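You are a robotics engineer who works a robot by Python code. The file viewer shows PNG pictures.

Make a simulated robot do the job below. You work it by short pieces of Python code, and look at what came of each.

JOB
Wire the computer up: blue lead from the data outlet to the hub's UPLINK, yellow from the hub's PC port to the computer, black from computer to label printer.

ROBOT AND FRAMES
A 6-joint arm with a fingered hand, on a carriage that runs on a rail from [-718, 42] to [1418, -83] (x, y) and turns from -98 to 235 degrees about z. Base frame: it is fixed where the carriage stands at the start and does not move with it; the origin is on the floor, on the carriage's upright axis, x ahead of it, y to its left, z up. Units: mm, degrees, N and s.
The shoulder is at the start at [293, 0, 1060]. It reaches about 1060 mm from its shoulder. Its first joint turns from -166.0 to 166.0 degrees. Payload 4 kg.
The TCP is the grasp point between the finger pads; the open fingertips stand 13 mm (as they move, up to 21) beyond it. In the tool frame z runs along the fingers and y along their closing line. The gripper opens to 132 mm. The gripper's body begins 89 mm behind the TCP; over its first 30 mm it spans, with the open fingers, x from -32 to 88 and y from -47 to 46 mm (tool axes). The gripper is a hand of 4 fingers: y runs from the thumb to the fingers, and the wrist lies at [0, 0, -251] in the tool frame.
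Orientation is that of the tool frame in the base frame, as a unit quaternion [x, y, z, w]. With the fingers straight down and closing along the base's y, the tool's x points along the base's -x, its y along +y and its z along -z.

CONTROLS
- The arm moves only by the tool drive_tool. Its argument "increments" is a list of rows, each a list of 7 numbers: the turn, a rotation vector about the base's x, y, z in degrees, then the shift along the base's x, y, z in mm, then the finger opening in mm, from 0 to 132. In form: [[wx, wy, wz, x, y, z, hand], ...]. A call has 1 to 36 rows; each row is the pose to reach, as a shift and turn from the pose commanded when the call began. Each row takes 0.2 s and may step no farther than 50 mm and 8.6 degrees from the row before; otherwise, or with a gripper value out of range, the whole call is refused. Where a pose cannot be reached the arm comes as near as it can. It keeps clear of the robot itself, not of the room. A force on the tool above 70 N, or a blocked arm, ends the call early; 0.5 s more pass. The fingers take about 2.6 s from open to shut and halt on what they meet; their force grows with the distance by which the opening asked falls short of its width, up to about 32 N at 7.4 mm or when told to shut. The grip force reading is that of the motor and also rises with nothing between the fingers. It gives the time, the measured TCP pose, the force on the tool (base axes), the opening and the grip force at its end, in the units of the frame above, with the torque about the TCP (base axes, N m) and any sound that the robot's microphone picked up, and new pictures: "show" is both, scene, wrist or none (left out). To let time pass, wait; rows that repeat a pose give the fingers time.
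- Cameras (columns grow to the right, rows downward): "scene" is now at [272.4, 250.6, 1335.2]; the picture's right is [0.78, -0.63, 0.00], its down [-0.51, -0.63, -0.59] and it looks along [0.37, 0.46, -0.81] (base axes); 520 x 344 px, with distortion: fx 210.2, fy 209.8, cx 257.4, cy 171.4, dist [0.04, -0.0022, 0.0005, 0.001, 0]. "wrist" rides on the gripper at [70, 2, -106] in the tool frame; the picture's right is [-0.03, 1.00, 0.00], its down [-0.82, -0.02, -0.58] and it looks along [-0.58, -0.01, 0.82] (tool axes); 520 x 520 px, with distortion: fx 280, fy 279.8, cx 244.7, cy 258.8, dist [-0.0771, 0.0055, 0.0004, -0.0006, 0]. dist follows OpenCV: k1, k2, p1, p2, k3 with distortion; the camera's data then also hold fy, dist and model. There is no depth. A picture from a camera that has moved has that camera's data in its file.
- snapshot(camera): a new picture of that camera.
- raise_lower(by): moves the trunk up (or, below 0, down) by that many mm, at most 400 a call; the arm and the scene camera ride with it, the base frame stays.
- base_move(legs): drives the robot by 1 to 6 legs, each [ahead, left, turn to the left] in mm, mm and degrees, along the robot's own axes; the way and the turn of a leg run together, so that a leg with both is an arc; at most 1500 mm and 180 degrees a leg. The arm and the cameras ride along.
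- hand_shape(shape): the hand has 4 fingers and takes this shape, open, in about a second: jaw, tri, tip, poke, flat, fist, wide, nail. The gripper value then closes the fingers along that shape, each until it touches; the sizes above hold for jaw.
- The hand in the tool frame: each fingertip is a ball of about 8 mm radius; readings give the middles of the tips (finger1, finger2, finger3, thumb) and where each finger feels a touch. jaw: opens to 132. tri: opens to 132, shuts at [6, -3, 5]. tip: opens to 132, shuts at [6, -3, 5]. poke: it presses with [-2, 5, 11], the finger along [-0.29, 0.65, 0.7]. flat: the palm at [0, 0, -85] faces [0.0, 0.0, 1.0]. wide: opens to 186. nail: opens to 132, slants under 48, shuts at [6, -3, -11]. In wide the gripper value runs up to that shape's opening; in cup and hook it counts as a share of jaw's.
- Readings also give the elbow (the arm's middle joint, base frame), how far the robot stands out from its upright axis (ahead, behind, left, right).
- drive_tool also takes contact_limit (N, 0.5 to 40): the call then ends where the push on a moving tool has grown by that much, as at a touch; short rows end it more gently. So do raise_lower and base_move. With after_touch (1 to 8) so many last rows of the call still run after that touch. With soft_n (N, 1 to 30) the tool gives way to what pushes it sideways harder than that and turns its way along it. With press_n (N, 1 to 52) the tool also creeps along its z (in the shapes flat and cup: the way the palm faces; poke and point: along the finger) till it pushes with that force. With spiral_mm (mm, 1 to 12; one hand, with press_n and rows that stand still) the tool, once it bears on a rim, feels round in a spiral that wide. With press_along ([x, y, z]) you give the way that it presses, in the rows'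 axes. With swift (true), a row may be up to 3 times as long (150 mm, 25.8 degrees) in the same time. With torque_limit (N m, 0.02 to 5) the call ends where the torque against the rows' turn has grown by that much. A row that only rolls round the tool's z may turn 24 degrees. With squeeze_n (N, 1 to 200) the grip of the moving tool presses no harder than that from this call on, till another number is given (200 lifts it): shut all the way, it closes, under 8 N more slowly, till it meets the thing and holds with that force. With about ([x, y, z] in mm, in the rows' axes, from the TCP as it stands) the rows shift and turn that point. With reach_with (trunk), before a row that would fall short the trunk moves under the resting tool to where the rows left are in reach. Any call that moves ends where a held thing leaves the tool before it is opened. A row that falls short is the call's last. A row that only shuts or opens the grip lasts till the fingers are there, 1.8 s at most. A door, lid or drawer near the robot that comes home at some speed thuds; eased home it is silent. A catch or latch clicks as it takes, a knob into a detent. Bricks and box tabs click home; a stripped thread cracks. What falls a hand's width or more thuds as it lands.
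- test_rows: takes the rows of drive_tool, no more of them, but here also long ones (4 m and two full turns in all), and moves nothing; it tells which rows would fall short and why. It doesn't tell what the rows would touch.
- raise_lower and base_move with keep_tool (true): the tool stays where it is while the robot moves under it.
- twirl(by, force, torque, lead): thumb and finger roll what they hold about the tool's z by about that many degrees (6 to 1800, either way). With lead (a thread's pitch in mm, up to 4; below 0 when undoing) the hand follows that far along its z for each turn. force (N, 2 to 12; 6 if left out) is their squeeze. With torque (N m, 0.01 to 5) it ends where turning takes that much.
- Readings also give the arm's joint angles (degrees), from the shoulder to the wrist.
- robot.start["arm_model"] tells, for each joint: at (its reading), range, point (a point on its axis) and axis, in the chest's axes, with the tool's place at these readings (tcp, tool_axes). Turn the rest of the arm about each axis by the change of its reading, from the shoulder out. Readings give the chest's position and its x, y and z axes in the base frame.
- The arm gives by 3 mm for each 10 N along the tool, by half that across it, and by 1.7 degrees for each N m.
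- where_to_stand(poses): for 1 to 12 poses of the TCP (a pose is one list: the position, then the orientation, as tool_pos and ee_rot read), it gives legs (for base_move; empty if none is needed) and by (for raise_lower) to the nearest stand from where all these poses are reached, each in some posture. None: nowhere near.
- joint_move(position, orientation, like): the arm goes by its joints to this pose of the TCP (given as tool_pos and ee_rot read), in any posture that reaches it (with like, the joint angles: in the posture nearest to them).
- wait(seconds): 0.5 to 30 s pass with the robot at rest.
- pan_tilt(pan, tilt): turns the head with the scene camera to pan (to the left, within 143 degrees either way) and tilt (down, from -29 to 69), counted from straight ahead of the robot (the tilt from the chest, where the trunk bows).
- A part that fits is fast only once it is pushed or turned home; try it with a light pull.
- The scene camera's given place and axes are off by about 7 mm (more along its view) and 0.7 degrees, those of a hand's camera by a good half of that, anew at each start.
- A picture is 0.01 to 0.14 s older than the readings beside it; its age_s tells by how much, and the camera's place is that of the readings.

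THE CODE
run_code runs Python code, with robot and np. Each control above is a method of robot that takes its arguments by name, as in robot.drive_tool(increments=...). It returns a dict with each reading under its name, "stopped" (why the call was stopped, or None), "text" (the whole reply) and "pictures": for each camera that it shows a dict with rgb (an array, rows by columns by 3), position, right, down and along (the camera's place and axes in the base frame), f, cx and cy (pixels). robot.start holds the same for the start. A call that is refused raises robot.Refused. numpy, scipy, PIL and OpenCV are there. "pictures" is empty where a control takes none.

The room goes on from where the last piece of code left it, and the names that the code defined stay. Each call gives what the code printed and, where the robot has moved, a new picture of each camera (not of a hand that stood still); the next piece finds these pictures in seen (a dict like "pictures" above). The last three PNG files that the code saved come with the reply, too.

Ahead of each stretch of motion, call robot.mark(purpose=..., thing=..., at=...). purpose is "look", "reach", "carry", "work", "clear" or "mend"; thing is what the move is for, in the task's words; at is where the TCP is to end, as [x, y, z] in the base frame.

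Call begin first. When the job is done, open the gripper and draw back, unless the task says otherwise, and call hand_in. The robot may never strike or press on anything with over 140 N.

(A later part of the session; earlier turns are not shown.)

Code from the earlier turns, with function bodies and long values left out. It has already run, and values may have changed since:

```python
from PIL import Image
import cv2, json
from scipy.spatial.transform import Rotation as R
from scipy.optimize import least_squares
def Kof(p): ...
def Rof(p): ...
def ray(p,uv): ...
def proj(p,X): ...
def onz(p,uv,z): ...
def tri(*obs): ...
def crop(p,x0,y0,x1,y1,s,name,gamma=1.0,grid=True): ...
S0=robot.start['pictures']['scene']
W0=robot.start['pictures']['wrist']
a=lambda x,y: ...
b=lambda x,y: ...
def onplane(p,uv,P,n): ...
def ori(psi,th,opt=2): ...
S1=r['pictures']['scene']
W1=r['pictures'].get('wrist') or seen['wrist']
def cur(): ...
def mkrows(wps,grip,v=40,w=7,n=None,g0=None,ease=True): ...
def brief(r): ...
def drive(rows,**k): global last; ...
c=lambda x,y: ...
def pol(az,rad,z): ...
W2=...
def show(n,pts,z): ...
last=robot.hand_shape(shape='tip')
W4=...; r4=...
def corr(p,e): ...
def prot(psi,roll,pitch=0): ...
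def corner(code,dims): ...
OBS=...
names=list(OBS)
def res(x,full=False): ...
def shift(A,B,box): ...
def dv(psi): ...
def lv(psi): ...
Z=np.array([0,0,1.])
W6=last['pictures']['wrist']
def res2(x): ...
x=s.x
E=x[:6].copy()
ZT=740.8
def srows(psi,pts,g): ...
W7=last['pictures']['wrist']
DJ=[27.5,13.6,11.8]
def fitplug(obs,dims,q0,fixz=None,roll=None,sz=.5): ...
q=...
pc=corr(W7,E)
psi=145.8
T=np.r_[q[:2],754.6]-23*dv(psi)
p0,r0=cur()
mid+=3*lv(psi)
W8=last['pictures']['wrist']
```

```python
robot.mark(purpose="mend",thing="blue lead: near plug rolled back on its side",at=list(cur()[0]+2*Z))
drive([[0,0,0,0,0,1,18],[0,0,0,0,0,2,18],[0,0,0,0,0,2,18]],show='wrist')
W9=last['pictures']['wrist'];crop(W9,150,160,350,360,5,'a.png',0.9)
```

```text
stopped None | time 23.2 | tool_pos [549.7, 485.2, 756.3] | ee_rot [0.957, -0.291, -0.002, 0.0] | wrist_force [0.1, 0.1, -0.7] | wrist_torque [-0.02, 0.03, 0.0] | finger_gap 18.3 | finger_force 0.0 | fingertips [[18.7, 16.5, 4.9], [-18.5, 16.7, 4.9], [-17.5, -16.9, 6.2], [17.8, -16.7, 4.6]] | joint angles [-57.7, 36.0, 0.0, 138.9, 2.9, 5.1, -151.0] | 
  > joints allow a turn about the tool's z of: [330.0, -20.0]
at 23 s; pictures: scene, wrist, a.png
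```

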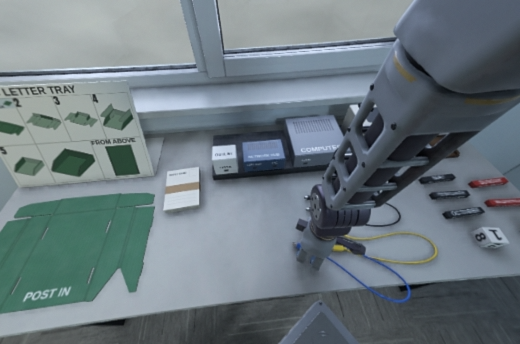

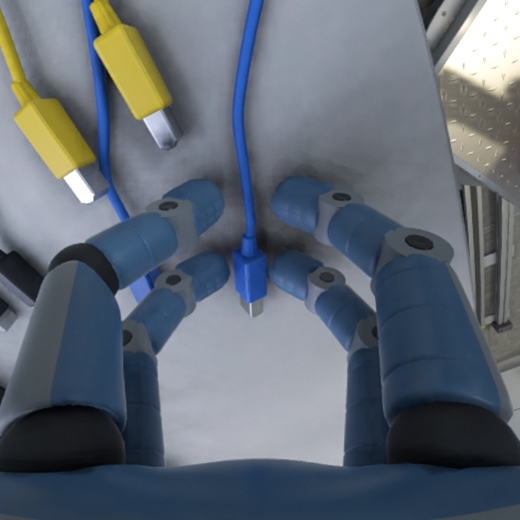

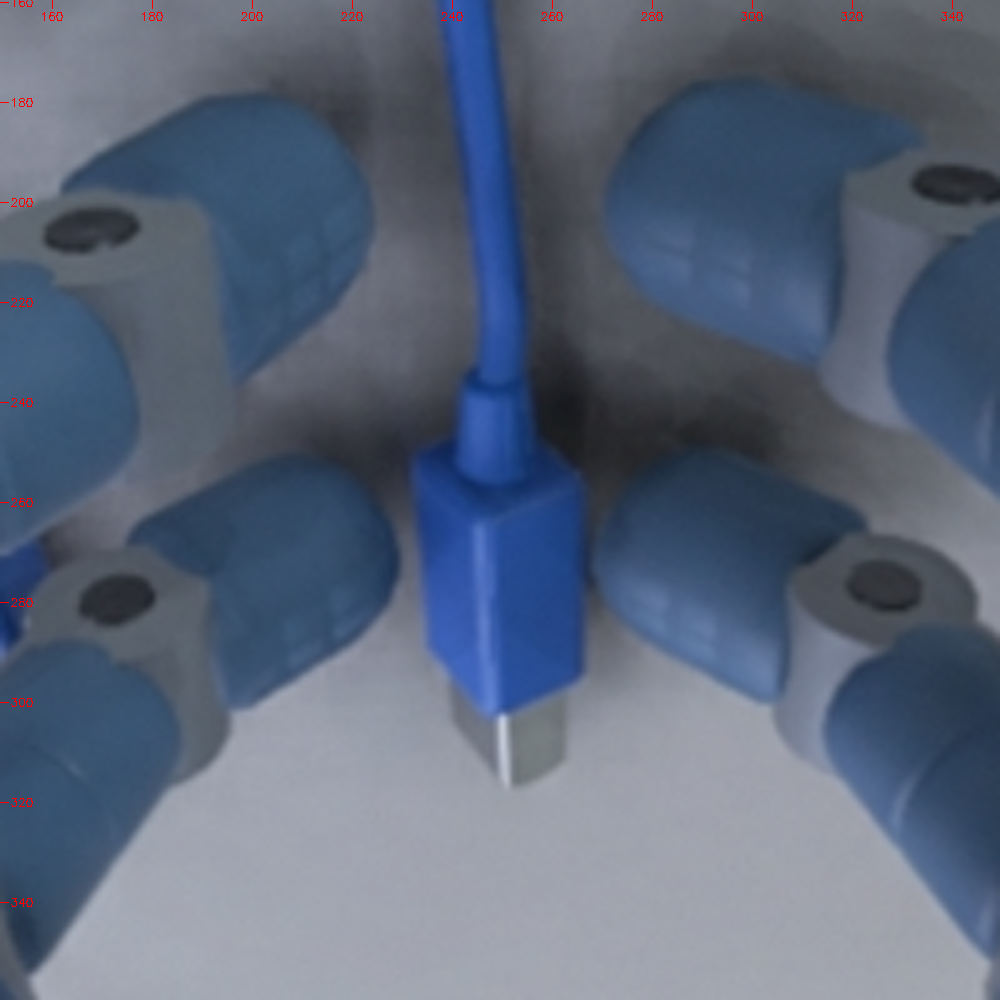

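```python
psi=146
robot.mark(purpose="mend",thing="blue lead: lay the near plug flat",at=list(cur()[0]+22.5*lv(psi)+10.5*Z))
drive(srows(psi,[(0.5,4),(3,8),(7,9.7),(12,10.4),(17,10.5),(22.5,10.5)],18),contact_limit=8,show='wrist')
W10=last['pictures']['wrist'];crop(W10,150,160,350,360,5,'a.png',0.9)
```

```text
stopped None | time 24.8 | tool_pos [538.1, 467.2, 767.5] | ee_rot [0.957, -0.291, -0.002, 0.0] | wrist_force [-0.2, -0.5, 0.2] | wrist_torque [0.01, 0.02, 0.0] | finger_gap 17.7 | finger_force 0.1 | fingertips [[18.7, 16.5, 4.9], [-18.5, 16.7, 4.9], [-18.7, -16.1, 3.9], [17.8, -16.7, 4.6]] | joint angles [-59.7, 33.6, 0.0, 142.1, 3.1, 4.2, -149.3] | 
  > touch: [-, -, [-14.0, -15.4, 13.6], -]
  > joints allow a turn about the tool's z of: [330.0, -30.0]
at 25 s; pictures: scene, wrist, a.png
```

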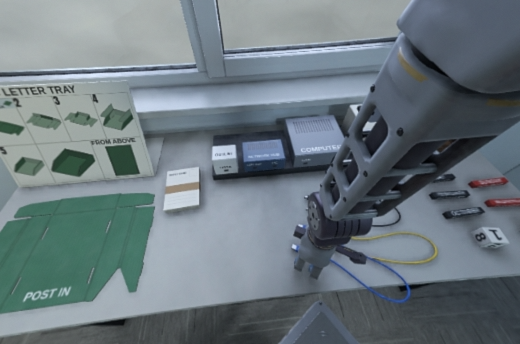

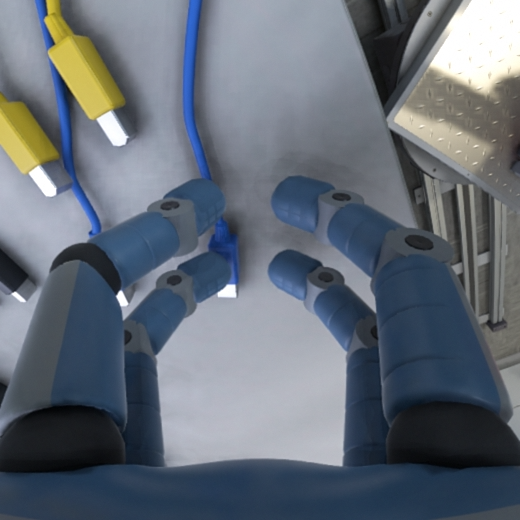

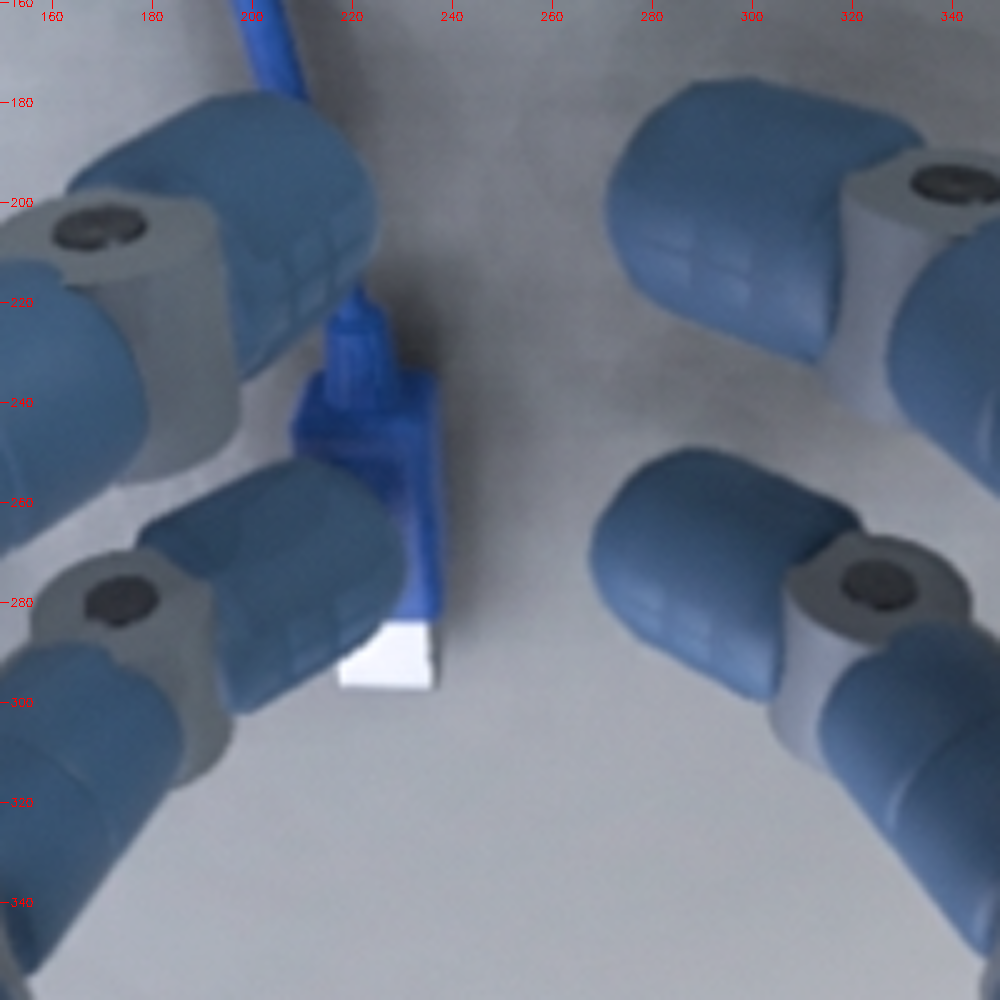

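```python
q=fitplug([(W10,dict(RRT=(208.3,246.3),RLT=(234,247),FLT=(236,283.5),RLB=(237.3,233.5)))],DJ,[526,490,747,146,0,0],ZT+6.2)
pc=corr(W10,E);A_,B_=onz(pc,(221.3,221),ZT+8),onz(pc,(226.7,296.7),ZT+9.5);print(A_,B_,np.degrees(np.arctan2(*(B_-A_)[1::-1])))
p0,r0=cur();print('rel',(q[:3]-p0)@dv(146),(q[:3]-p0)@lv(146),((A_+B_)/2-p0)@lv(146))
for W,gap in((W10,16.5),(W6,21)):
    print(proj(corr(W10,E),p0+r0.apply([[-18,-gap+8,5],[-18,gap-8,5],[18,-gap+8,5],[18,gap-8,5]])))
```

```text
fit [524.7  489.7  746.71 145.47   4.54  -2.02] rms 1.3
[545.72 475.11 748.8 ] [504.22 503.77 750.3 ] 145.37583989744786
rel 23.69357502564922 -11.1632989612533 -11.091491256057216
[[227.43 269.1 ]
 [261.3  268.1 ]
 [221.84 202.63]
 [261.49 201.35]]
[[218.49 269.36]
 [270.27 267.84]
 [211.39 202.99]
 [272.   201.05]]
at 25 s; pictures: none, as the robot has not moved
```

```python
# nominal camera in the tool frame
def camtool(p,rd):
    Rt=R.from_quat(rd['ee_rot']);q=dict(p);q['position']=Rt.inv().apply(p['position']-np.array(rd['tool_pos']))
    for k in('right','down','along'):q[k]=Rt.inv().apply(p[k])
    return q
CT=camtool(W10,last);print(CT['position'],[CT[k].round(4).tolist() for k in('right','down','along')])
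print(camtool(W4,r4)['position'],[camtool(W4,r4)[k].round(4).tolist() for k in('right','down','along')])
pics=[W2,W4,W6]
def res3(y):
    x=y[:49];e=x[:6];zt=x[6];dj=x[7:10];du=x[10:13];out=list(e[:3]/2.5)+list(e[3:]/.3)+[(zt-741)/.7]
    pe={id(p):y[49+6*i:55+6*i] for i,p in enumerate(pics)}
    for v in pe.values(): out+=list(v[:3]/.5)+list(v[3:]/.15)
    for i,n in enumerate(names):
        q=x[13+6*i:19+6*i];Rp=prot(q[3],q[4],q[5]);dims=du if n[0]=='k' else dj
        for p,o in OBS[n]:
            pc=corr(p,e+pe[id(p)]);X=np.array([q[:3]+Rp.apply(corner(k,dims)) for k in o])
            out+=list(((proj(pc,X)-np.array(list(o.values())))/.7).ravel())
        low=q[2]-abs(np.sin(np.radians(q[4])))*dims[1]/2-abs(np.cos(np.radians(q[4])))*dims[2]/2
        out+=[(low-zt)/(3 if n=='yB' else .7),q[5]/(10 if n=='yB' else 2)]
    uv=proj(corr(CT,e),[[18,0,5],[-18,0,5]])
    out+=[(uv[0,0]-247.5)/.5,(uv[1,0]-248.6)/.5,(uv[0,1]-201)/2,(uv[1,1]-271)/2]
    return np.array(out)
s=least_squares(res3,np.r_[x,np.zeros(18)],loss='soft_l1');y=s.x
print('rms',np.sqrt(np.mean(s.fun**2)),'e',y[:6],'zt',y[6],y[7:13],s.fun[-4:])
for i,n in enumerate(names):print(n,y[13+6*i:19+6*i])
E=y[:6].copy()
q=fitplug([(W10,dict(RRT=(208.3,246.3),RLT=(234,247),FLT=(236,283.5),RLB=(237.3,233.5)))],DJ,[526,490,747,146,0,0],ZT+6.2)
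print('rel',(q[:3]-p0)@dv(146),(q[:3]-p0)@lv(146))
```

```text
[  69.11    3.26 -105.86] [[-0.0276, 0.9997, 0.0003], [-0.8155, -0.0224, -0.5784], [-0.5781, -0.0161, 0.8158]]
[  68.49    0.12 -108.1 ] [[-0.023, 0.9997, -0.0012], [-0.8168, -0.0195, -0.5765], [-0.5764, -0.0124, 0.8171]]
rms 0.624593330666413 e [-3.18  0.92  3.16 -0.28  0.2  -0.  ] zt 740.9956417977979 [26.2  11.2  12.75 27.73  6.27 14.14] [-1.04 -0.18  0.42 -0.61]
bA [537.56 506.49 749.52 148.2  -33.84  -1.38]
yA [626.38 480.24 747.5  167.91   3.57   0.05]
yB [629.87 521.01 749.27 170.2    1.06   7.15]
bB [560.7  544.9  747.38 152.09  -0.5   -0.27]
kA [599.07 601.59 748.35 169.76   4.67   0.33]
kB [606.55 641.47 748.31 169.7    5.04  -0.07]
fit [526.11 491.18 746.58 145.41   3.43  -2.28] rms 1.53
rel 23.349688145268896 -13.176401367963239
at 25 s; pictures: none, as the robot has not moved
```

```python
print(W10['position']-W9['position'],22.5*lv(146)+10.5*Z)
print(W7['position']-W6['position'],28*lv(148)+12.5*Z)
print(W9['position']-W8['position'])
cam0=np.array([70,2,-106.])
for W,tp,qq in[(W0,[43.2,371.8,1128.9],[-0.001,1,0,0]),(W1,[134.1,326.1,1129.7],[-0.261,0.965,-0.001,0]),(W2,[544.8,506.5,848.6],[0.268,0.963,0,0.002]),(W4,[558.9,490.5,793.4],[0.961,-0.275,0.002,0.001]),(W6,[556,495.5,754.3],[0.961,-0.277,0.001,0.001]),(W7,[540.2,471.2,767],[0.961,-0.277,0.002,0]),(W8,[549.6,485.2,753.5],[0.957,-0.291,-0.002,0]),(W9,[549.7,485.2,756.3],[0.957,-0.291,-0.002,0]),(W10,[538.1,467.2,767.5],[0.957,-0.291,-0.002,0])]:
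    c_=camtool(W,dict(tool_pos=tp,ee_rot=qq));print(W['position'],c_['position'],c_['along'].round(4).tolist(),c_['right'].round(4).tolist())
print(last['tool_pos'],last['ee_rot'],last['joint angles'])
```

```text
[-14.1 -18.1  10.6] [-12.58 -18.65  10.5 ]
[-17.5 -23.9  12.2] [-14.84 -23.75  12.5 ]
[ 1.3 -0.9  1.6]
[ -27.5  373.3 1234.9] [  70.7     1.64 -106.  ] [-0.5772, -0.0172, 0.8164] [-0.0281, 0.9996, 0.0012]
[  72.8  293.1 1234.2] [  69.63    2.2  -104.47] [-0.5787, -0.0134, 0.8154] [-0.0265, 0.9996, -0.0023]
[484.1 543.  955.4] [  70.42    0.01 -107.07] [-0.5759, -0.0151, 0.8174] [-0.0246, 0.9997, 0.0011]
[616.6 454.5 901.8] [  68.49    0.12 -108.1 ] [-0.5764, -0.0124, 0.8171] [-0.023, 0.9997, -0.0012]
[613.7 457.5 861.2] [  69.34    1.6  -106.73] [-0.5761, -0.0128, 0.8174] [-0.0244, 0.9996, -0.0017]
[596.2 433.6 873.4] [  67.83    1.91 -106.14] [-0.5778, -0.0141, 0.816] [-0.024, 0.9997, 0.0003]
[606.9 444.9 860.9] [  69.62    1.71 -107.67] [-0.578, -0.0154, 0.8159] [-0.0281, 0.9996, -0.001]
[608.2 444.  862.5] [  71.13    1.78 -106.47] [-0.5763, -0.014, 0.8171] [-0.0271, 0.9996, -0.0019]
[594.1 425.9 873.1] [  69.11    3.26 -105.86] [-0.5781, -0.0161, 0.8158] [-0.0276, 0.9997, 0.0003]
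[538.1, 467.2, 767.5] [0.957, -0.291, -0.002, 0.0] [-59.7, 33.6, 0.0, 142.1, 3.1, 4.2, -149.3]
at 25 s; pictures: none, as the robot has not moved
```

```python
CAMP=np.array([70,2,-106.])
def meas(r):
    Rt=R.from_quat(r['ee_rot']);ps=[np.array(r['tool_pos'],float)]
    if 'wrist' in r.get('pictures',{}): ps.append(r['pictures']['wrist']['position']-Rt.apply(CAMP))
    return np.mean(ps,0),Rt,len(ps)
CP=(meas(last)[0]+ (np.array([549.7,485.2,756.3])+W9['position']-R.from_quat(last['ee_rot']).apply(CAMP))/2+22.5*lv(146)+10.5*Z)/2
CR=R.from_quat(last['ee_rot'])
def cur(): return CP.copy(),CR
LOG=[]
def drive(rows,gain=None,quiet=False,**k):
    global last,CP,CR
    k.setdefault('show','wrist')
    last=robot.drive_tool(increments=rows,**k)
    mp,mr,n=meas(last);d=np.array(rows[-1],float)
    if last['stopped'] or 'press_n' in k or 'soft_n' in k or 'about' in k: CP,CR=mp,mr
    else:
        pp=CP+d[3:6];pr=R.from_rotvec(np.radians(d[:3]))*CR
        g=gain if gain is not None else (0.7 if np.linalg.norm(d[3:6])>60 else 0.25)
        if not quiet: print('resid',mp-pp,np.degrees((mr*pr.inv()).as_rotvec()))
        CP=pp+g*(mp-pp);CR=R.from_rotvec(max(g,.3)*(mr*pr.inv()).as_rotvec())*pr
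    LOG.append((last,CP.copy(),CR))
    if not quiet: brief(last);print('CP',CP)
    return last
def wpic(r=None,P=None,Rr=None):
    # wrist picture with the fused pose and the mounting correction
    r=r or last;p=dict(r['pictures']['wrist']);P=CP if P is None else P;Rr=Rr or CR
    p['position']=P+Rr.apply(CAMP)
    for k,v in(('right',[-0.0262,0.9997,0]),('down',[-0.8164,-0.0213,-0.5771]),('along',[-0.5769,-0.0151,0.8167])):p[k]=Rr.apply(v)
    return p
print(CP)
robot.mark(purpose="mend",thing="blue lead: lay the near plug flat",at=list(CP-47*lv(146)))
drive(srows(146,[(-5,3),(-14,8),(-26,9),(-38,9),(-45,6),(-47.5,1)],7))
W11=wpic();crop(W11,170,160,370,360,5,'a.png',0.9)
```

```text
[537.51 466.62 767.23]
resid [-0.83 -0.7  -0.41] [-0.08  0.14  0.  ]
stopped None | time 26.4 | tool_pos [563.9, 505.3, 768.1] | ee_rot [0.957, -0.291, -0.003, 0.001] | wrist_force [0.3, 0.1, 0.6] | wrist_torque [0.02, 0.02, 0.04] | finger_gap 6.8 | finger_force 0.1 | fingertips [[17.9, 10.8, 4.5], [-18.4, 10.8, 5.0], [-17.9, -11.0, 4.9], [18.5, -11.2, 4.5]] | joint angles [-55.7, 35.0, 0.0, 135.8, 1.7, 9.2, -151.9] | 
  > joints allow a turn about the tool's z of: [320.0, -20.0]
CP [563.87 505.83 768.13]
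at 26 s; pictures: scene, wrist, a.png
```

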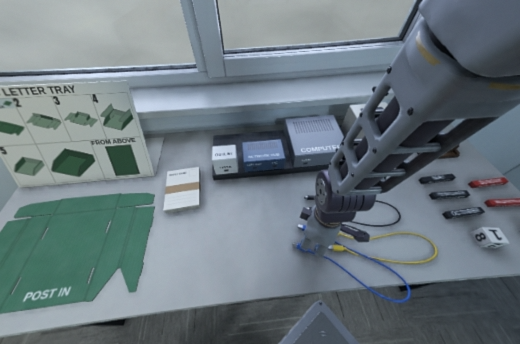

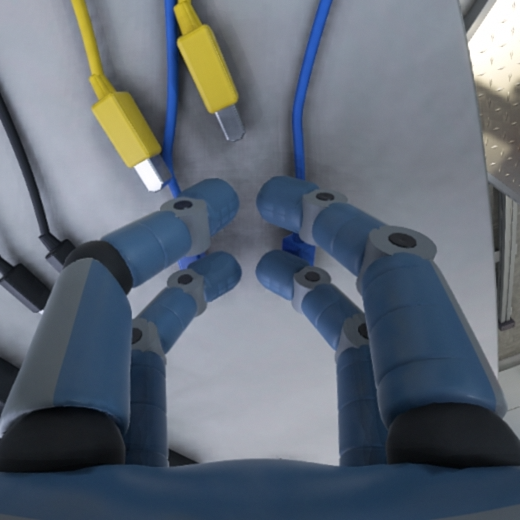

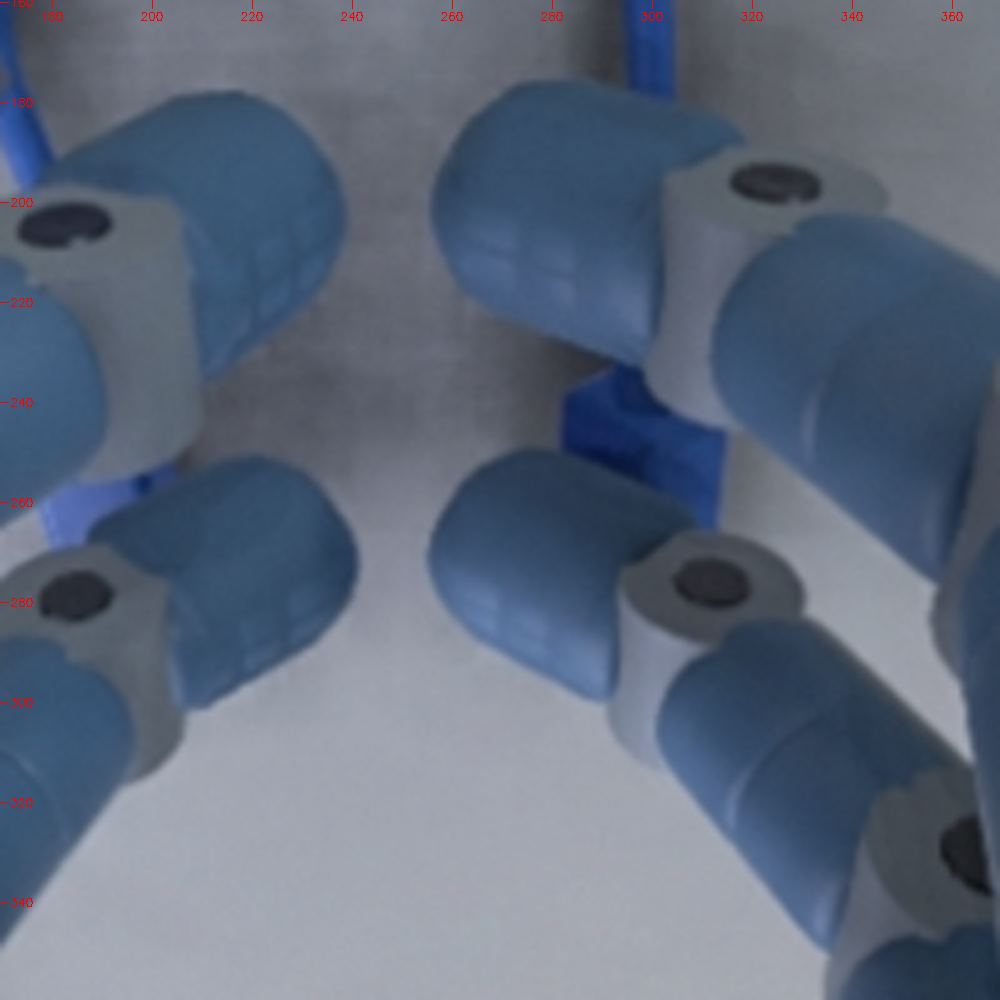

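```python
drive(srows(146,[(1,-2),(5,-2),(10,-1.5),(15,-1.2),(20,-1.2),(25,-1.2),(30,-1.3)],7),contact_limit=8)
W12=wpic();crop(W12,170,160,370,360,5,'a.png',0.9)
```

```text
resid [ 0.64 -0.38  0.1 ] [ 0.02 -0.04 -0.  ]
stopped None | time 28.2 | tool_pos [548.0, 480.0, 765.2] | ee_rot [0.957, -0.291, -0.002, 0.0] | wrist_force [-0.7, 0.7, 0.3] | wrist_torque [0.01, 0.01, 0.02] | finger_gap 7.1 | finger_force 0.1 | fingertips [[17.9, 10.8, 4.5], [-18.4, 10.8, 5.0], [-17.9, -11.0, 4.9], [18.5, -11.2, 4.5]] | joint angles [-58.0, 34.2, 0.0, 139.8, 2.4, 6.0, -150.2] | 
  > joints allow a turn about the tool's z of: [330.0, -20.0]
CP [547.25 480.86 766.86]
at 28 s; pictures: scene, wrist, a.png
```

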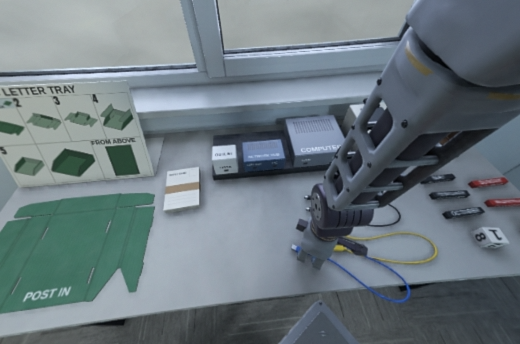

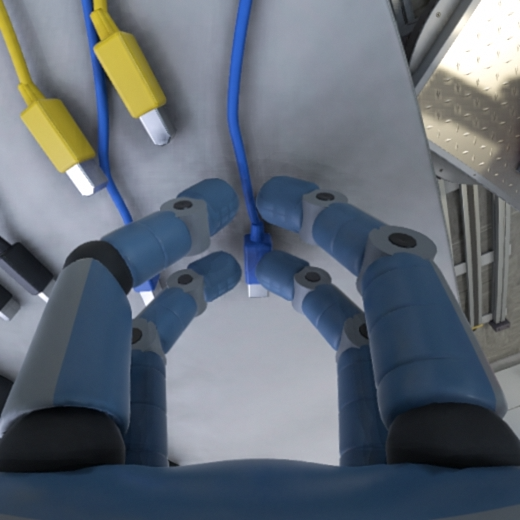

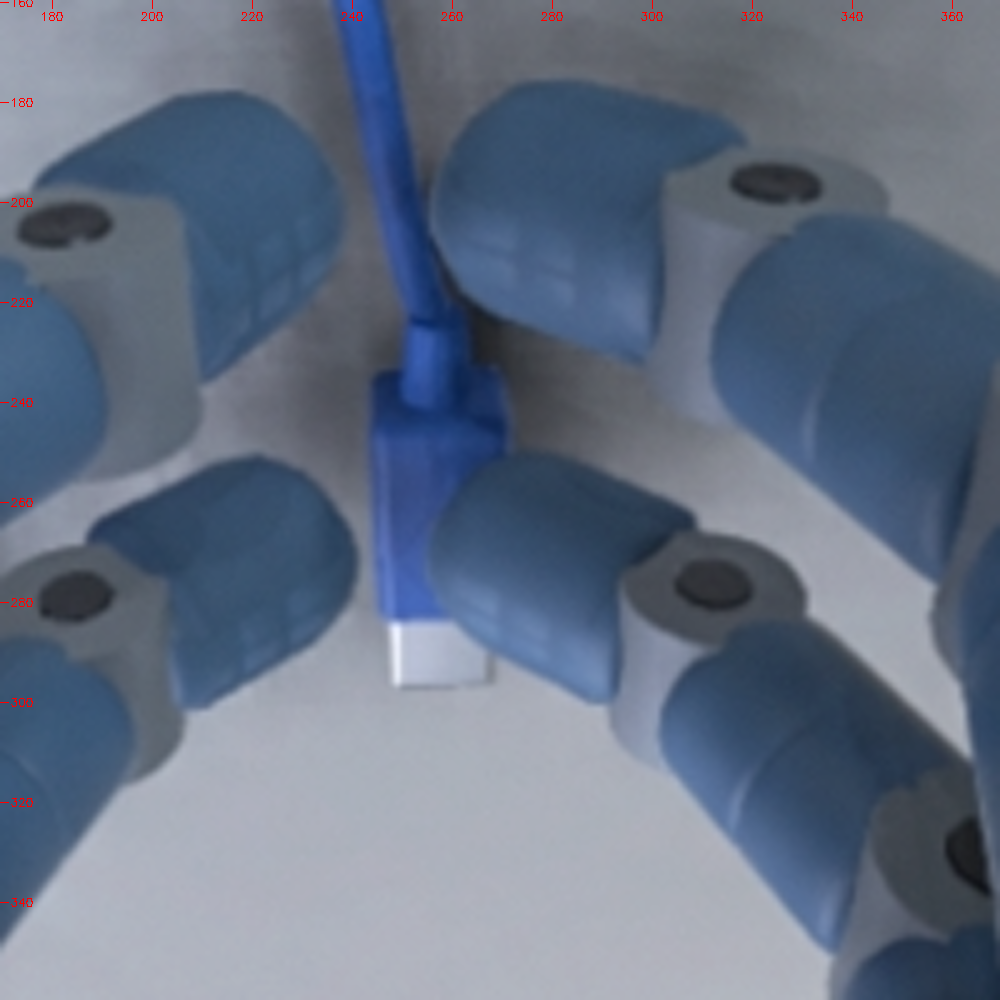

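```python
def grows(psi,pts): return [[0,0,0,*map(float,s_*lv(psi)+z_*Z),g] for s_,z_,g in pts]
robot.mark(purpose="reach",thing="blue lead, near plug",at=list(CP+4.9*lv(146)-12*Z))
drive(grows(146,[(2.5,-.8,7),(4.9,-2.3,7),(4.9,-3.8,7),(4.9,-5.5,10.5),(4.9,-8.5,14),(4.9,-11,14),(4.9,-12.2,14)]),contact_limit=15)
W13=wpic();crop(W13,170,160,370,360,5,'a.png',0.9)
```

```text
stopped stopped in row 7: the force on the tool changed by as much as was asked; the commanded pose now lies on the row's line, as far along as the tool got | time 30.2 | tool_pos [543.7, 478.5, 762.6] | ee_rot [0.957, -0.291, -0.004, 0.0] | wrist_force [-0.3, 0.0, -0.3] | wrist_torque [0.01, -0.01, 0.02] | finger_gap 14.1 | finger_force 0.0 | fingertips [[18.1, 15.1, 4.9], [-18.3, 24.3, 7.9], [-18.9, -14.8, 6.0], [18.5, -15.4, 4.8]] | joint angles [-58.5, 34.8, 0.0, 140.4, 5.6, 4.7, -153.0] | 
  > joints allow a turn about the tool's z of: [330.0, -30.0]
  > stopped in row 7: the force on the tool changed by as much as was asked; the commanded pose now lies on the row's line, as far along as the tool got
CP [543.33 477.94 762.72]
at 30 s; pictures: scene, wrist, a.png
```

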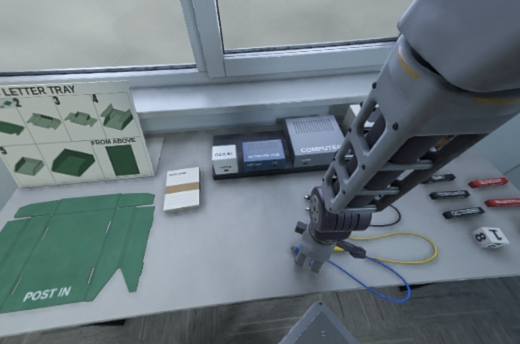

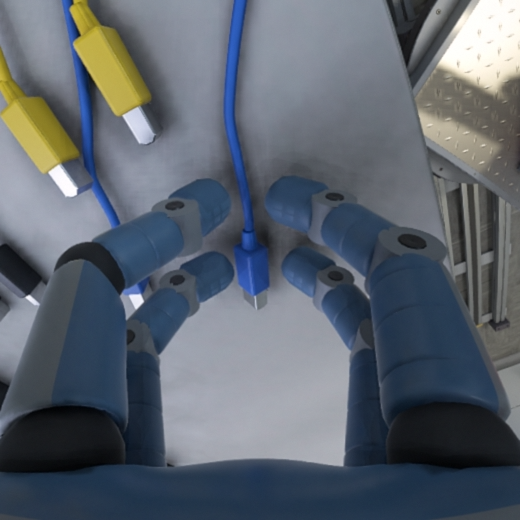

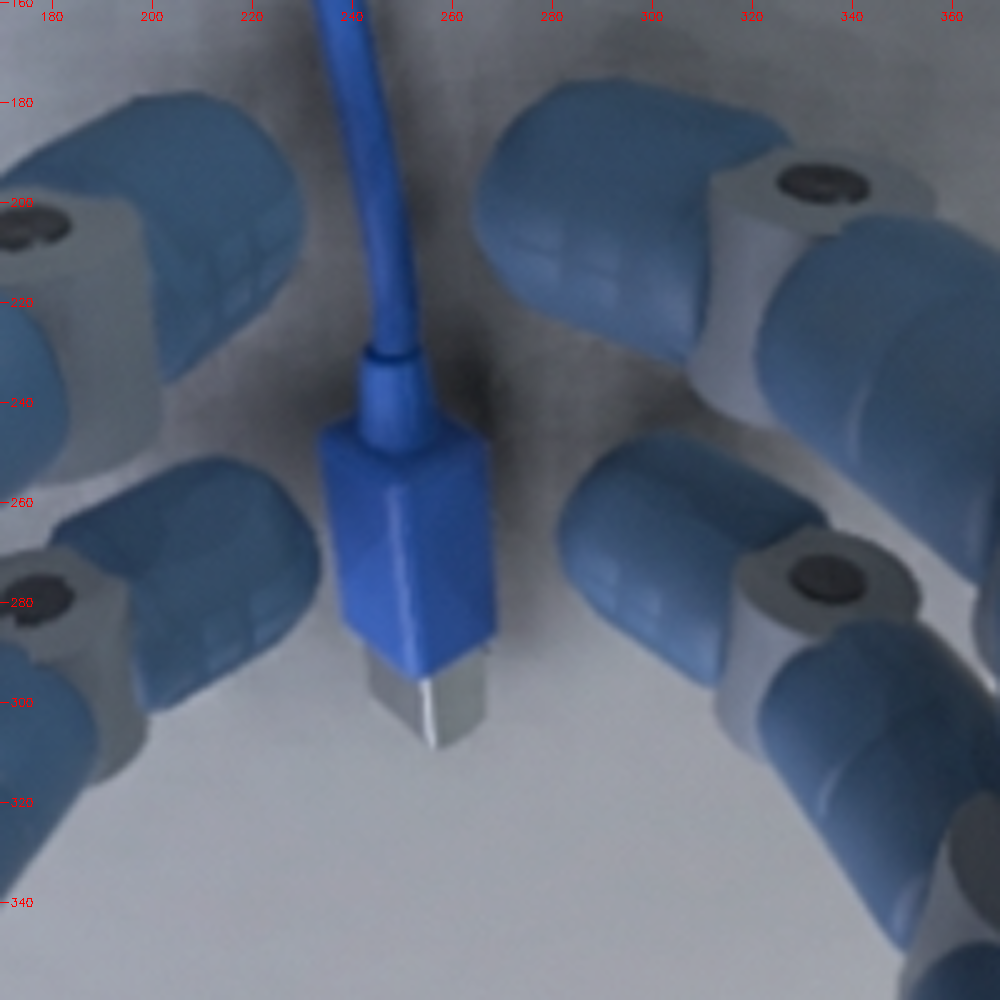

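```python
ims=[]
for W in (W7,W10,W12,W13,W9):
    ims.append(cv2.resize(W['rgb'][170:330,80:200],None,fx=3,fy=3,interpolation=cv2.INTER_CUBIC))
Image.fromarray(np.hstack(ims)).save('a.png')
crop(seen['scene'],280,190,450,320,7,'b.png',0.8)
print(last['text'])
```

```text
time: 30.2
tool_pos: [543.7, 478.5, 762.6]
ee_rot: [0.957, -0.291, -0.004, 0.0]
wrist_force: [-0.3, 0.0, -0.3]
wrist_torque: [0.01, -0.01, 0.02]
finger_gap: 14.1
finger_force: 0.0
shape: tip
fingertips: [[18.1, 15.1, 4.9], [-18.3, 24.3, 7.9], [-18.9, -14.8, 6.0], [18.5, -15.4, 4.8]]
joint angles: [-58.5, 34.8, 0.0, 140.4, 5.6, 4.7, -153.0]
elbow: [546.3, 404.8, 1383.0]
joints allow a turn about the tool's z of: [330.0, -30.0]
trunk travel left (down, up): [-375.0, 253.0]
robot x, y, heading: [284.6, -16.1, 30.1]
stands out: [1171.0, 1073.0, 825.0, 932.0]
chest position: [537.3, 131.5, 1059.7]
chest axes: [[0.8644, 0.5028, 0.0], [-0.5028, 0.8644, 0.0], [0.0, 0.0, 1.0]]
head pan, tilt: [50.8, 53.8]
stopped in row 7: the force on the tool changed by as much as was asked; the commanded pose now lies on the row's line, as far along as the tool got
at 30 s; pictures: a.png, b.png
```

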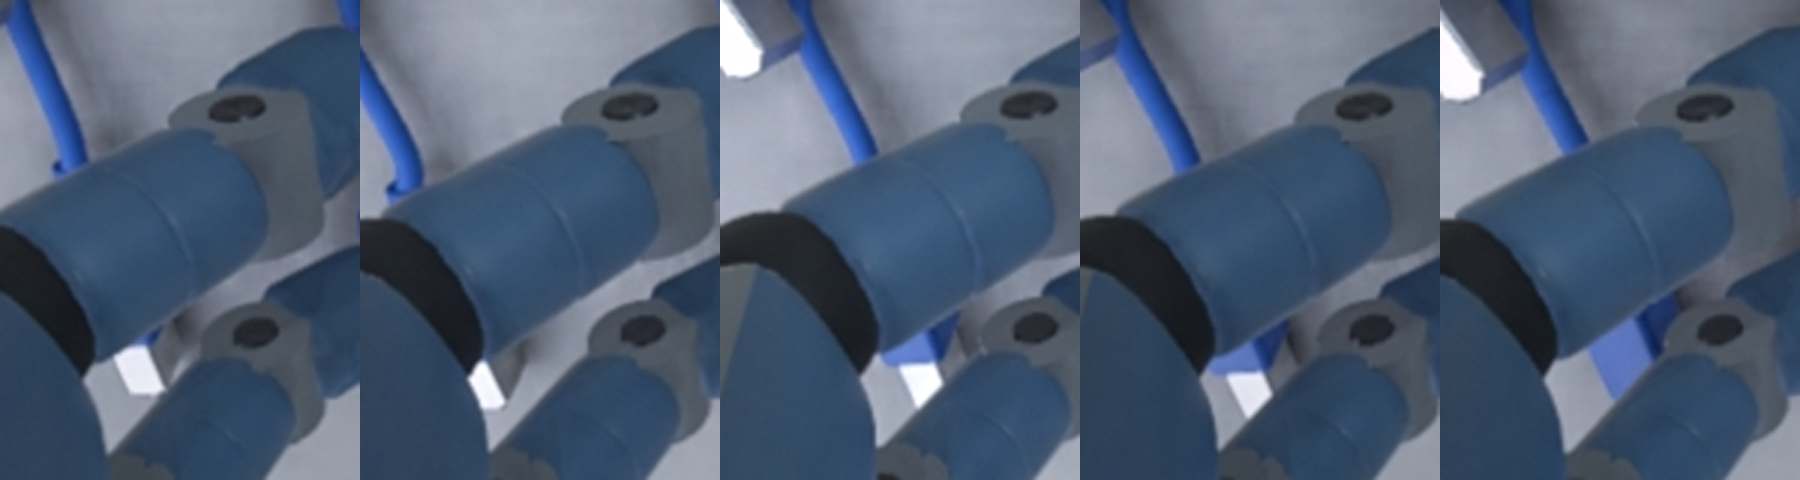

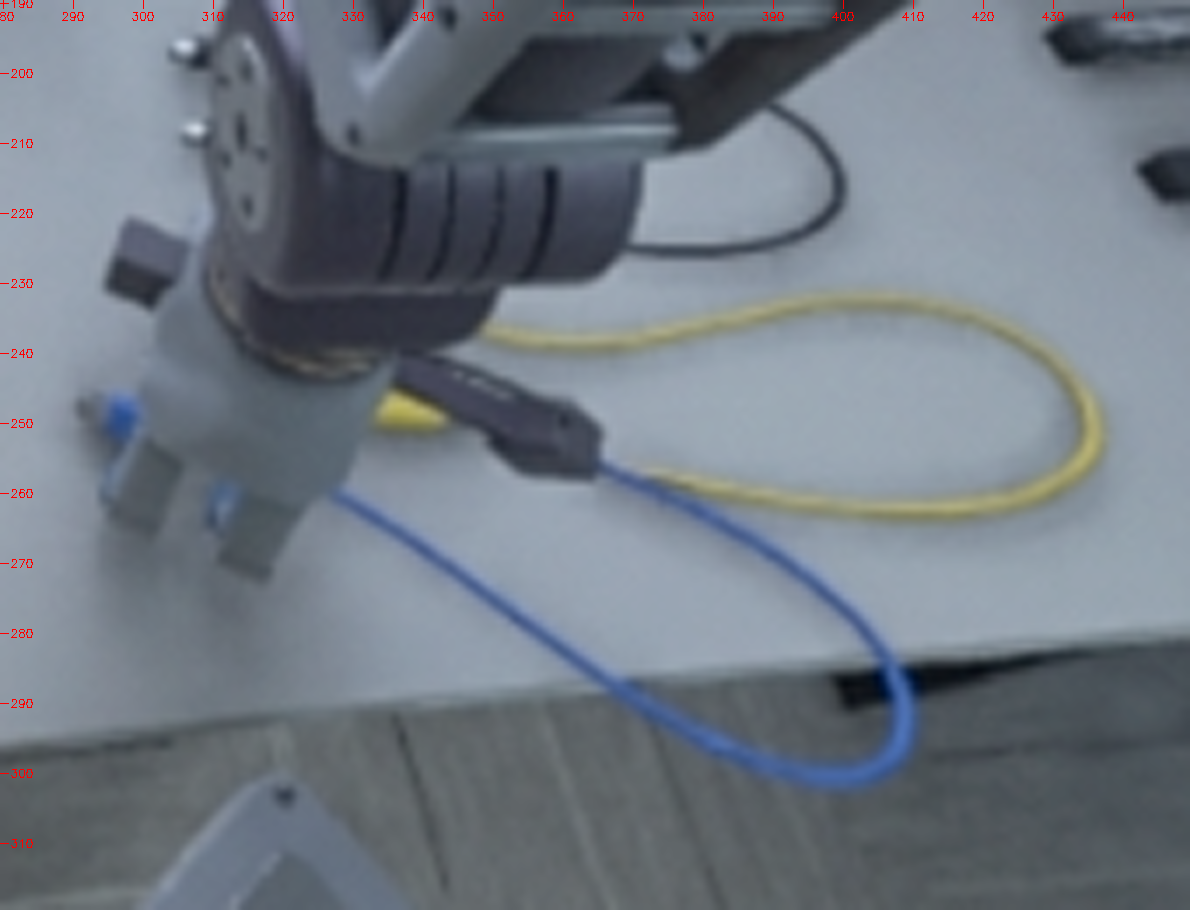

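```python
PL={n:y[13+6*i:19+6*i].copy() for i,n in enumerate(names)}
def blob(p,uv,kind,rad=6):
    im=p['rgb'].astype(float);x0,y0=int(round(uv[0])),int(round(uv[1]))
    s=im[y0-rad:y0+rad+1,x0-rad:x0+rad+1]
    if kind=='b': w=s[...,2]-s[...,0]
    elif kind=='y': w=s[...,0]-s[...,2]
    else: w=-s.mean(2)
    w=w-np.median(w);w=np.clip(w-.45*w.max(),0,None);yy,xx=np.mgrid[-rad:rad+1,-rad:rad+1]
    return np.array([x0+(w*xx).sum()/w.sum(),y0+(w*yy).sum()/w.sum()])
g0=dict(bA=a(718,743),bB=a(708,688),yA=a(845,698),yB=a(806,657),kA=a(698,611),kB=a(668,574))
g1=dict(bA=c(572,732),bB=c(586,674),yA=c(712,750),yB=c(696,691),kA=c(613,597),kB=c(606,550))
o0={n:blob(S0,g0[n],n[0],5) for n in names};o1={n:blob(S1,g1[n],n[0],5) for n in names}
pn=['data','uplink','pc','lan','usb','prn']
p0_=[a(257,614),a(381,553),a(461,512),a(582,453),a(686,399),a(818,335)];p1_=[c(265,440),c(380,430),c(459,423),c(581,412),c(702,400),c(863,387)]
pw=[(364.3,311.7),(336.6,334),(318.7,348),(293.7,368),(272.5,384.4),(247.6,403.6)]
p0_=[blob(S0,u,'k',3) for u in p0_];p1_=[blob(S1,u,'k',3) for u in p1_];pw=[blob(W1,u,'k',3) for u in pw]
def f(z):
    e=z[:6];out=list(e[:3]/4.5)+list(e[3:]/.5)+list(z[11:14]/1)+list(z[14:17]/.25)
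    P=np.array([PL[n][:3] for n in names])
    out+=list((proj(corr(S0,e),P)-[o0[n] for n in names]).ravel()/.5)+list((proj(corr(S1,e),P)-[o1[n] for n in names]).ravel()/.5)
    h,y0,ang=z[6:9];Q=np.array([[t,y0+(t-350)*np.tan(np.radians(ang)),h] for t in z[17:23]])
    out+=list((proj(corr(S0,e),Q)-p0_).ravel()/.4)+list((proj(corr(S1,e),Q)-p1_).ravel()/.4)+list((proj(corr(W1,E+z[11:17]),Q)-pw).ravel()/.4)+list(z[9:11])
    return np.array(out)
s=least_squares(f,np.r_[np.zeros(6),775,760,-3,0,0,np.zeros(6),354,448,514,621,721,862]);z=s.x
sd=np.sqrt(np.diag(np.linalg.inv(s.jac.T@s.jac)))
print(np.sqrt(np.mean(s.fun**2)),z[:6],'h,y0,ang',z[6:9],sd[6:9],z[17:23],sd[17:23]);ES=z[:6].copy()
PORT={n:np.array([t,z[7]+(t-350)*np.tan(np.radians(z[8])),z[6]]) for n,t in zip(pn,z[17:23])};print(PORT)
nn=dv(90+z[8])
for n,u in [('outlet top',c(208,396)),('hubtop',c(331,406)),('comp top',c(538,382)),('prn top',c(832,310)),('rack bottom',c(215,480)),('rack top',c(213,460))]: print(n,onplane(corr(S1,ES),u,PORT['data'],nn))
```

```text
1.2694441676079187 [ 3.07  1.61 -2.47  0.61 -1.09  0.65] h,y0,ang [793.55 758.14  -3.09] [3.73 2.84 0.25] [347.71 439.72 505.9  607.5  708.33 844.59] [1.03 1.21 1.44 1.88 2.42 3.31]
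{'data': array([347.71, 758.26, 793.55]), 'uplink': array([439.72, 753.29, 793.55]), 'pc': array([505.9 , 749.71, 793.55]), 'lan': array([607.5 , 744.22, 793.55]), 'usb': array([708.33, 738.77, 793.55]), 'prn': array([844.59, 731.41, 793.55])}
outlet top [313.18 760.13 858.47]
hubtop [403.23 755.26 833.88]
comp top [564.96 746.52 839.9 ]
prn top [775.62 735.13 890.37]
rack bottom [297.93 760.95 750.29]
rack top [301.65 760.75 778.68]
at 30 s; pictures: none, as the robot has not moved
```

```python
psi=152;B=PL['bB'][:3].copy();B[2]=0
T=B-13*dv(psi)-5*lv(psi)+Z*760.5
robot.mark(purpose="work",thing="blue lead: lay the far plug flat",at=list(T-25*lv(psi)+7*Z))
drive(mkrows([(CP+12*Z-8*lv(psi),ori(147,0,1)),(T+14*Z+6*lv(psi),ori(psi,0,1)),(T,ori(psi,0,1))],26,v=16))
W14=wpic();crop(W14,150,150,400,360,4,'a.png',0.9)
```

```text
resid [ 0.74 -0.69  1.52] [ 0.11 -0.03 -0.38]
stopped None | time 32.3 | tool_pos [575.7, 543.3, 761.3] | ee_rot [0.969, -0.245, 0.0, -0.001] | wrist_force [0.5, -0.1, -1.3] | wrist_torque [-0.02, -0.01, 0.0] | finger_gap 25.9 | finger_force 0.2 | fingertips [[18.5, 21.2, 4.7], [-18.2, 21.0, 4.4], [-17.8, -21.4, 5.1], [18.3, -20.7, 4.6]] | joint angles [-54.6, 37.7, 0.0, 129.5, -0.1, 12.8, -156.8] | 
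  > joints allow a turn about the tool's z of: [330.0, -10.0]
CP [575.04 542.73 761.56]
at 32 s; pictures: scene, wrist, a.png
```

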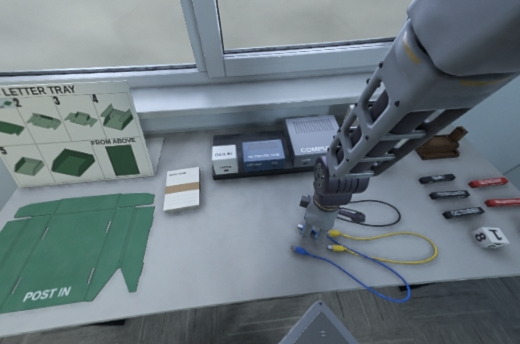

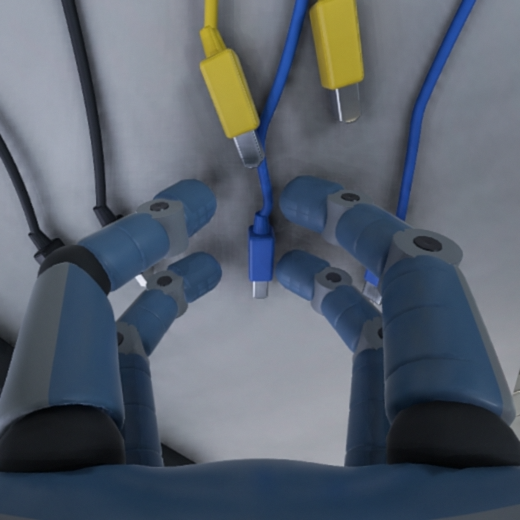

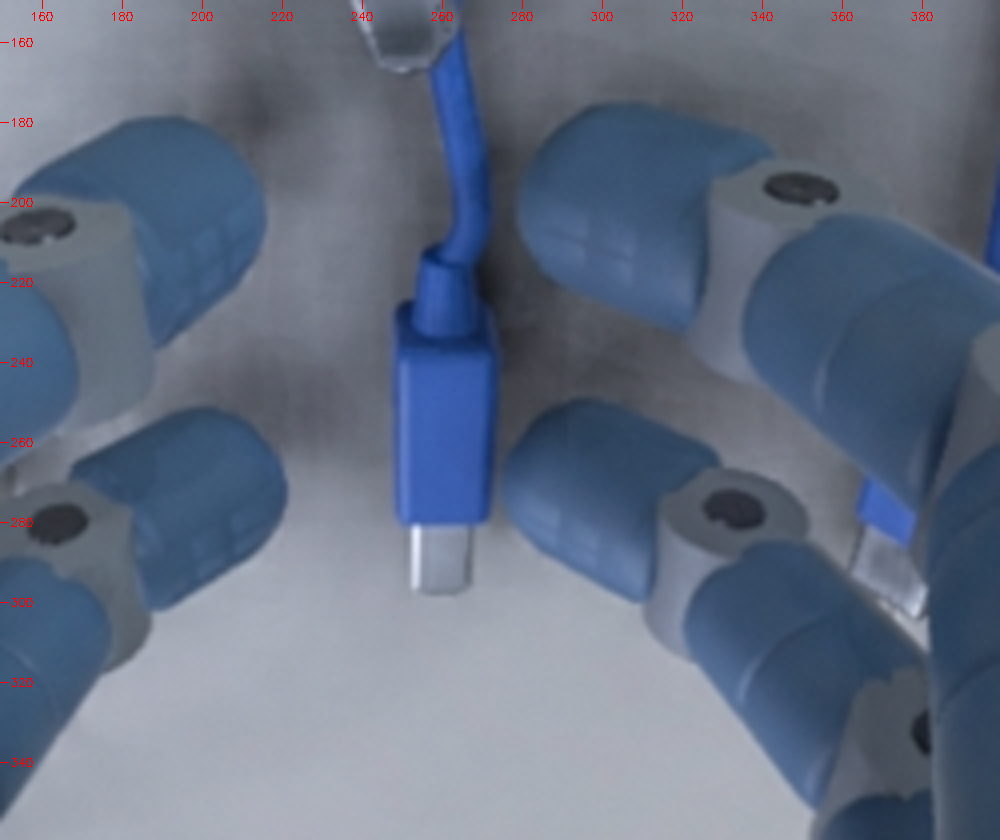

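```python
drive(srows(152,[(-1,-1.5),(-4.5,1.2),(-8.4,3.3),(-12,4.6),(-15.5,5.2),(-19,5.4),(-24,5.4),(-25,11),(-20,20)],26),contact_limit=10)
W15=wpic();crop(W15,170,130,450,360,4,'a.png',0.9)
```

```text
resid [-0.27 -1.52 -1.44] [ 0.03 -0.01 -0.11]
stopped None | time 34.9 | tool_pos [583.6, 558.7, 780.2] | ee_rot [0.969, -0.245, 0.0, -0.001] | wrist_force [-0.3, -0.5, -0.2] | wrist_torque [-0.01, -0.03, 0.01] | finger_gap 26.0 | finger_force 0.0 | fingertips [[18.5, 21.2, 4.7], [-18.2, 21.0, 4.4], [-17.8, -21.4, 5.1], [18.3, -20.7, 4.6]] | joint angles [-53.6, 36.0, 0.0, 126.9, -0.1, 17.1, -157.7] | 
  > joints allow a turn about the tool's z of: [330.0, -10.0]
CP [584.36 560.01 781.2 ]
at 35 s; pictures: scene, wrist, a.png
```

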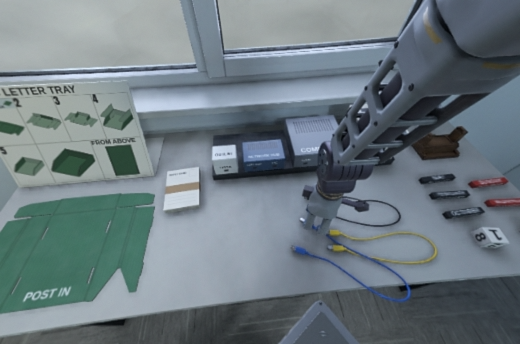

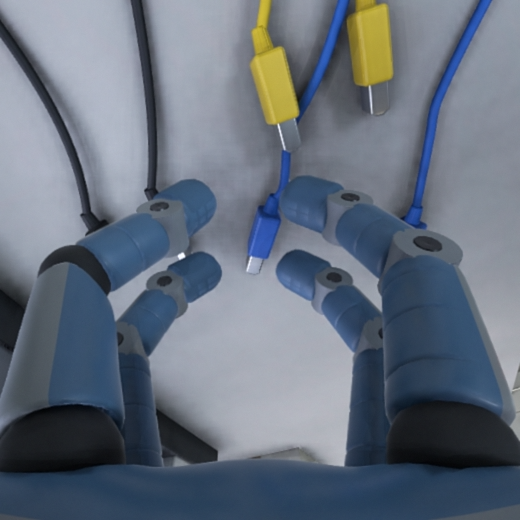

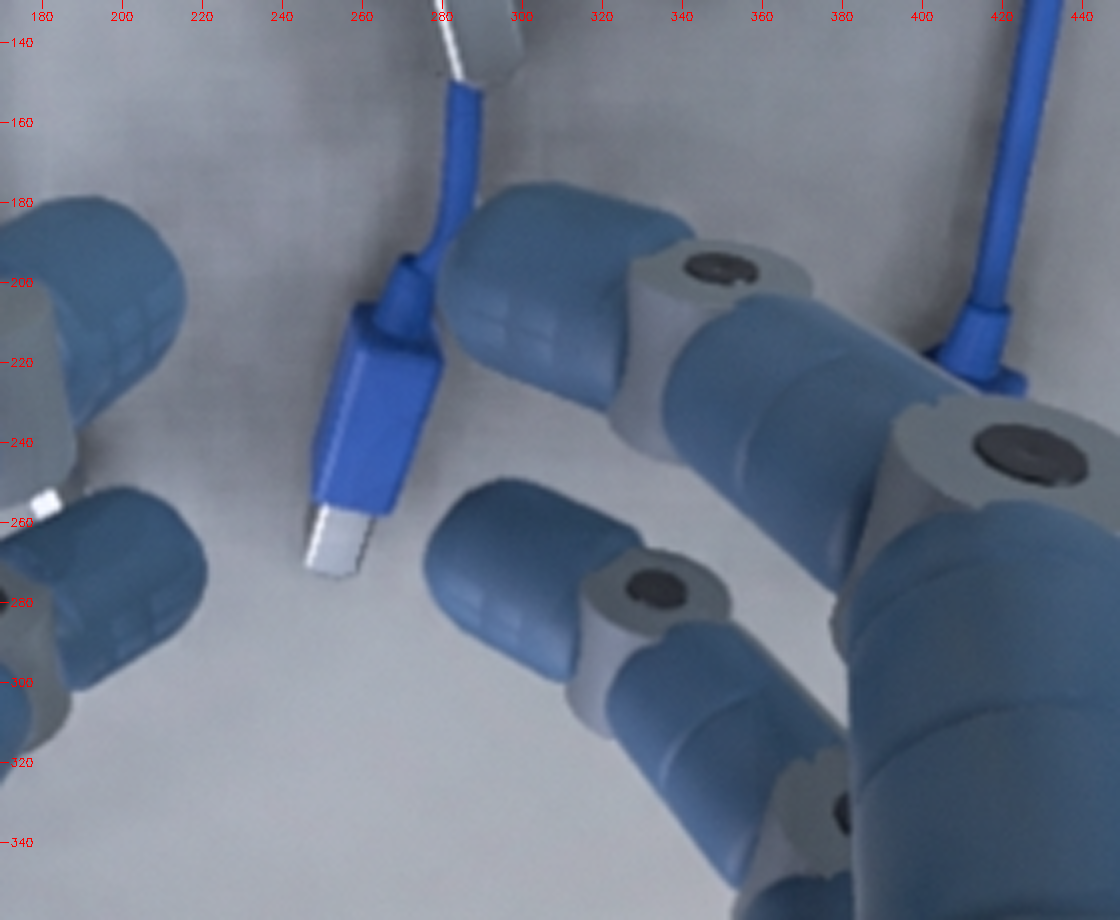

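```python
from scipy.ndimage import gaussian_filter
eu=dv(z[8])
def fitport(p,uv,P,rad=4):
    g=p['rgb'].astype(float).mean(2);x0,y0=int(round(uv[0])),int(round(uv[1]))
    patch=g[y0-rad:y0+rad+1,x0-rad:x0+rad+1]
    J=np.array([proj(p,P+eu)[0]-proj(p,P)[0],proj(p,P+Z)[0]-proj(p,P)[0]]).T
    ss=6;n=2*rad+1;t=(np.arange(n*ss)+.5)/ss-.5-rad;xx,yy=np.meshgrid(t,t);Ji=np.linalg.inv(J)
    y2,x2=np.mgrid[-rad:rad+1,-rad:rad+1];m=np.einsum('ij,jkl->ikl',Ji,np.array([x2+x0-uv[0],y2+y0-uv[1]]));mask=(m[1]<11)&(m[1]>-13)
    def f(q):
        a_=np.einsum('ij,jkl->ikl',Ji,np.array([xx-q[0],yy-q[1]]))
        s_=1/(1+np.exp((abs(a_[0])-q[2]/2)/.3))/(1+np.exp((abs(a_[1])-q[3]/2)/.3))
        s_=gaussian_filter(s_,q[5]*ss).reshape(n,ss,n,ss).mean((1,3))
        return np.r_[((q[4]+(q[6]-q[4])*s_)-patch)[mask]/3,(q[5]-.6)/.15,(q[6]-30)/10]
    s=least_squares(f,[uv[0]-x0,uv[1]-y0,12,10,np.median(patch),.6,30],diff_step=1e-2);return s.x[2:]
for i,n in enumerate(pn):
    print(n,fitport(S0,p0_[i],PORT[n]),fitport(S1,p1_[i],PORT[n]),fitport(W1,pw[i],PORT[n]))
crop(seen['scene'],280,190,450,320,7,'b.png',0.8)
```

```text
data [ 13.26   8.39 156.09   0.49  34.38] [ 13.02   8.61 126.15   0.44  38.64] [ 13.1    8.99 156.71   0.64  36.7 ]
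uplink [ 50.09 -29.08  55.56   0.6   30.01] [10.8   5.41 51.63  0.49 27.7 ] [11.17  6.4  67.22  0.63 34.91]
pc [-45.61  46.57  48.82   0.6   29.99] [12.03  6.05 57.21  0.49 27.16] [10.68  6.78 72.13  0.6  38.4 ]
lan [-26.35  81.76  67.44   0.6   30.  ] [13.42  8.04 77.22  0.5  33.16] [12.41  7.96 95.44  0.71 37.8 ]
usb [-20.    21.86  71.69   0.6   30.  ] [12.56  4.17 75.65  0.46 29.75] [-51.89  87.43  83.64   0.6   30.01]
code34:12: RuntimeWarning: overflow encountered in exp
  s_=1/(1+np.exp((abs(a_[0])-q[2]/2)/.3))/(1+np.exp((abs(a_[1])-q[3]/2)/.3))
prn [-67.01 102.33 114.71   0.6   30.12] [ 17.74 141.25 107.42   0.6   30.  ] [ 15.56   4.84 162.68   0.57  34.31]
at 35 s; pictures: b.png
```

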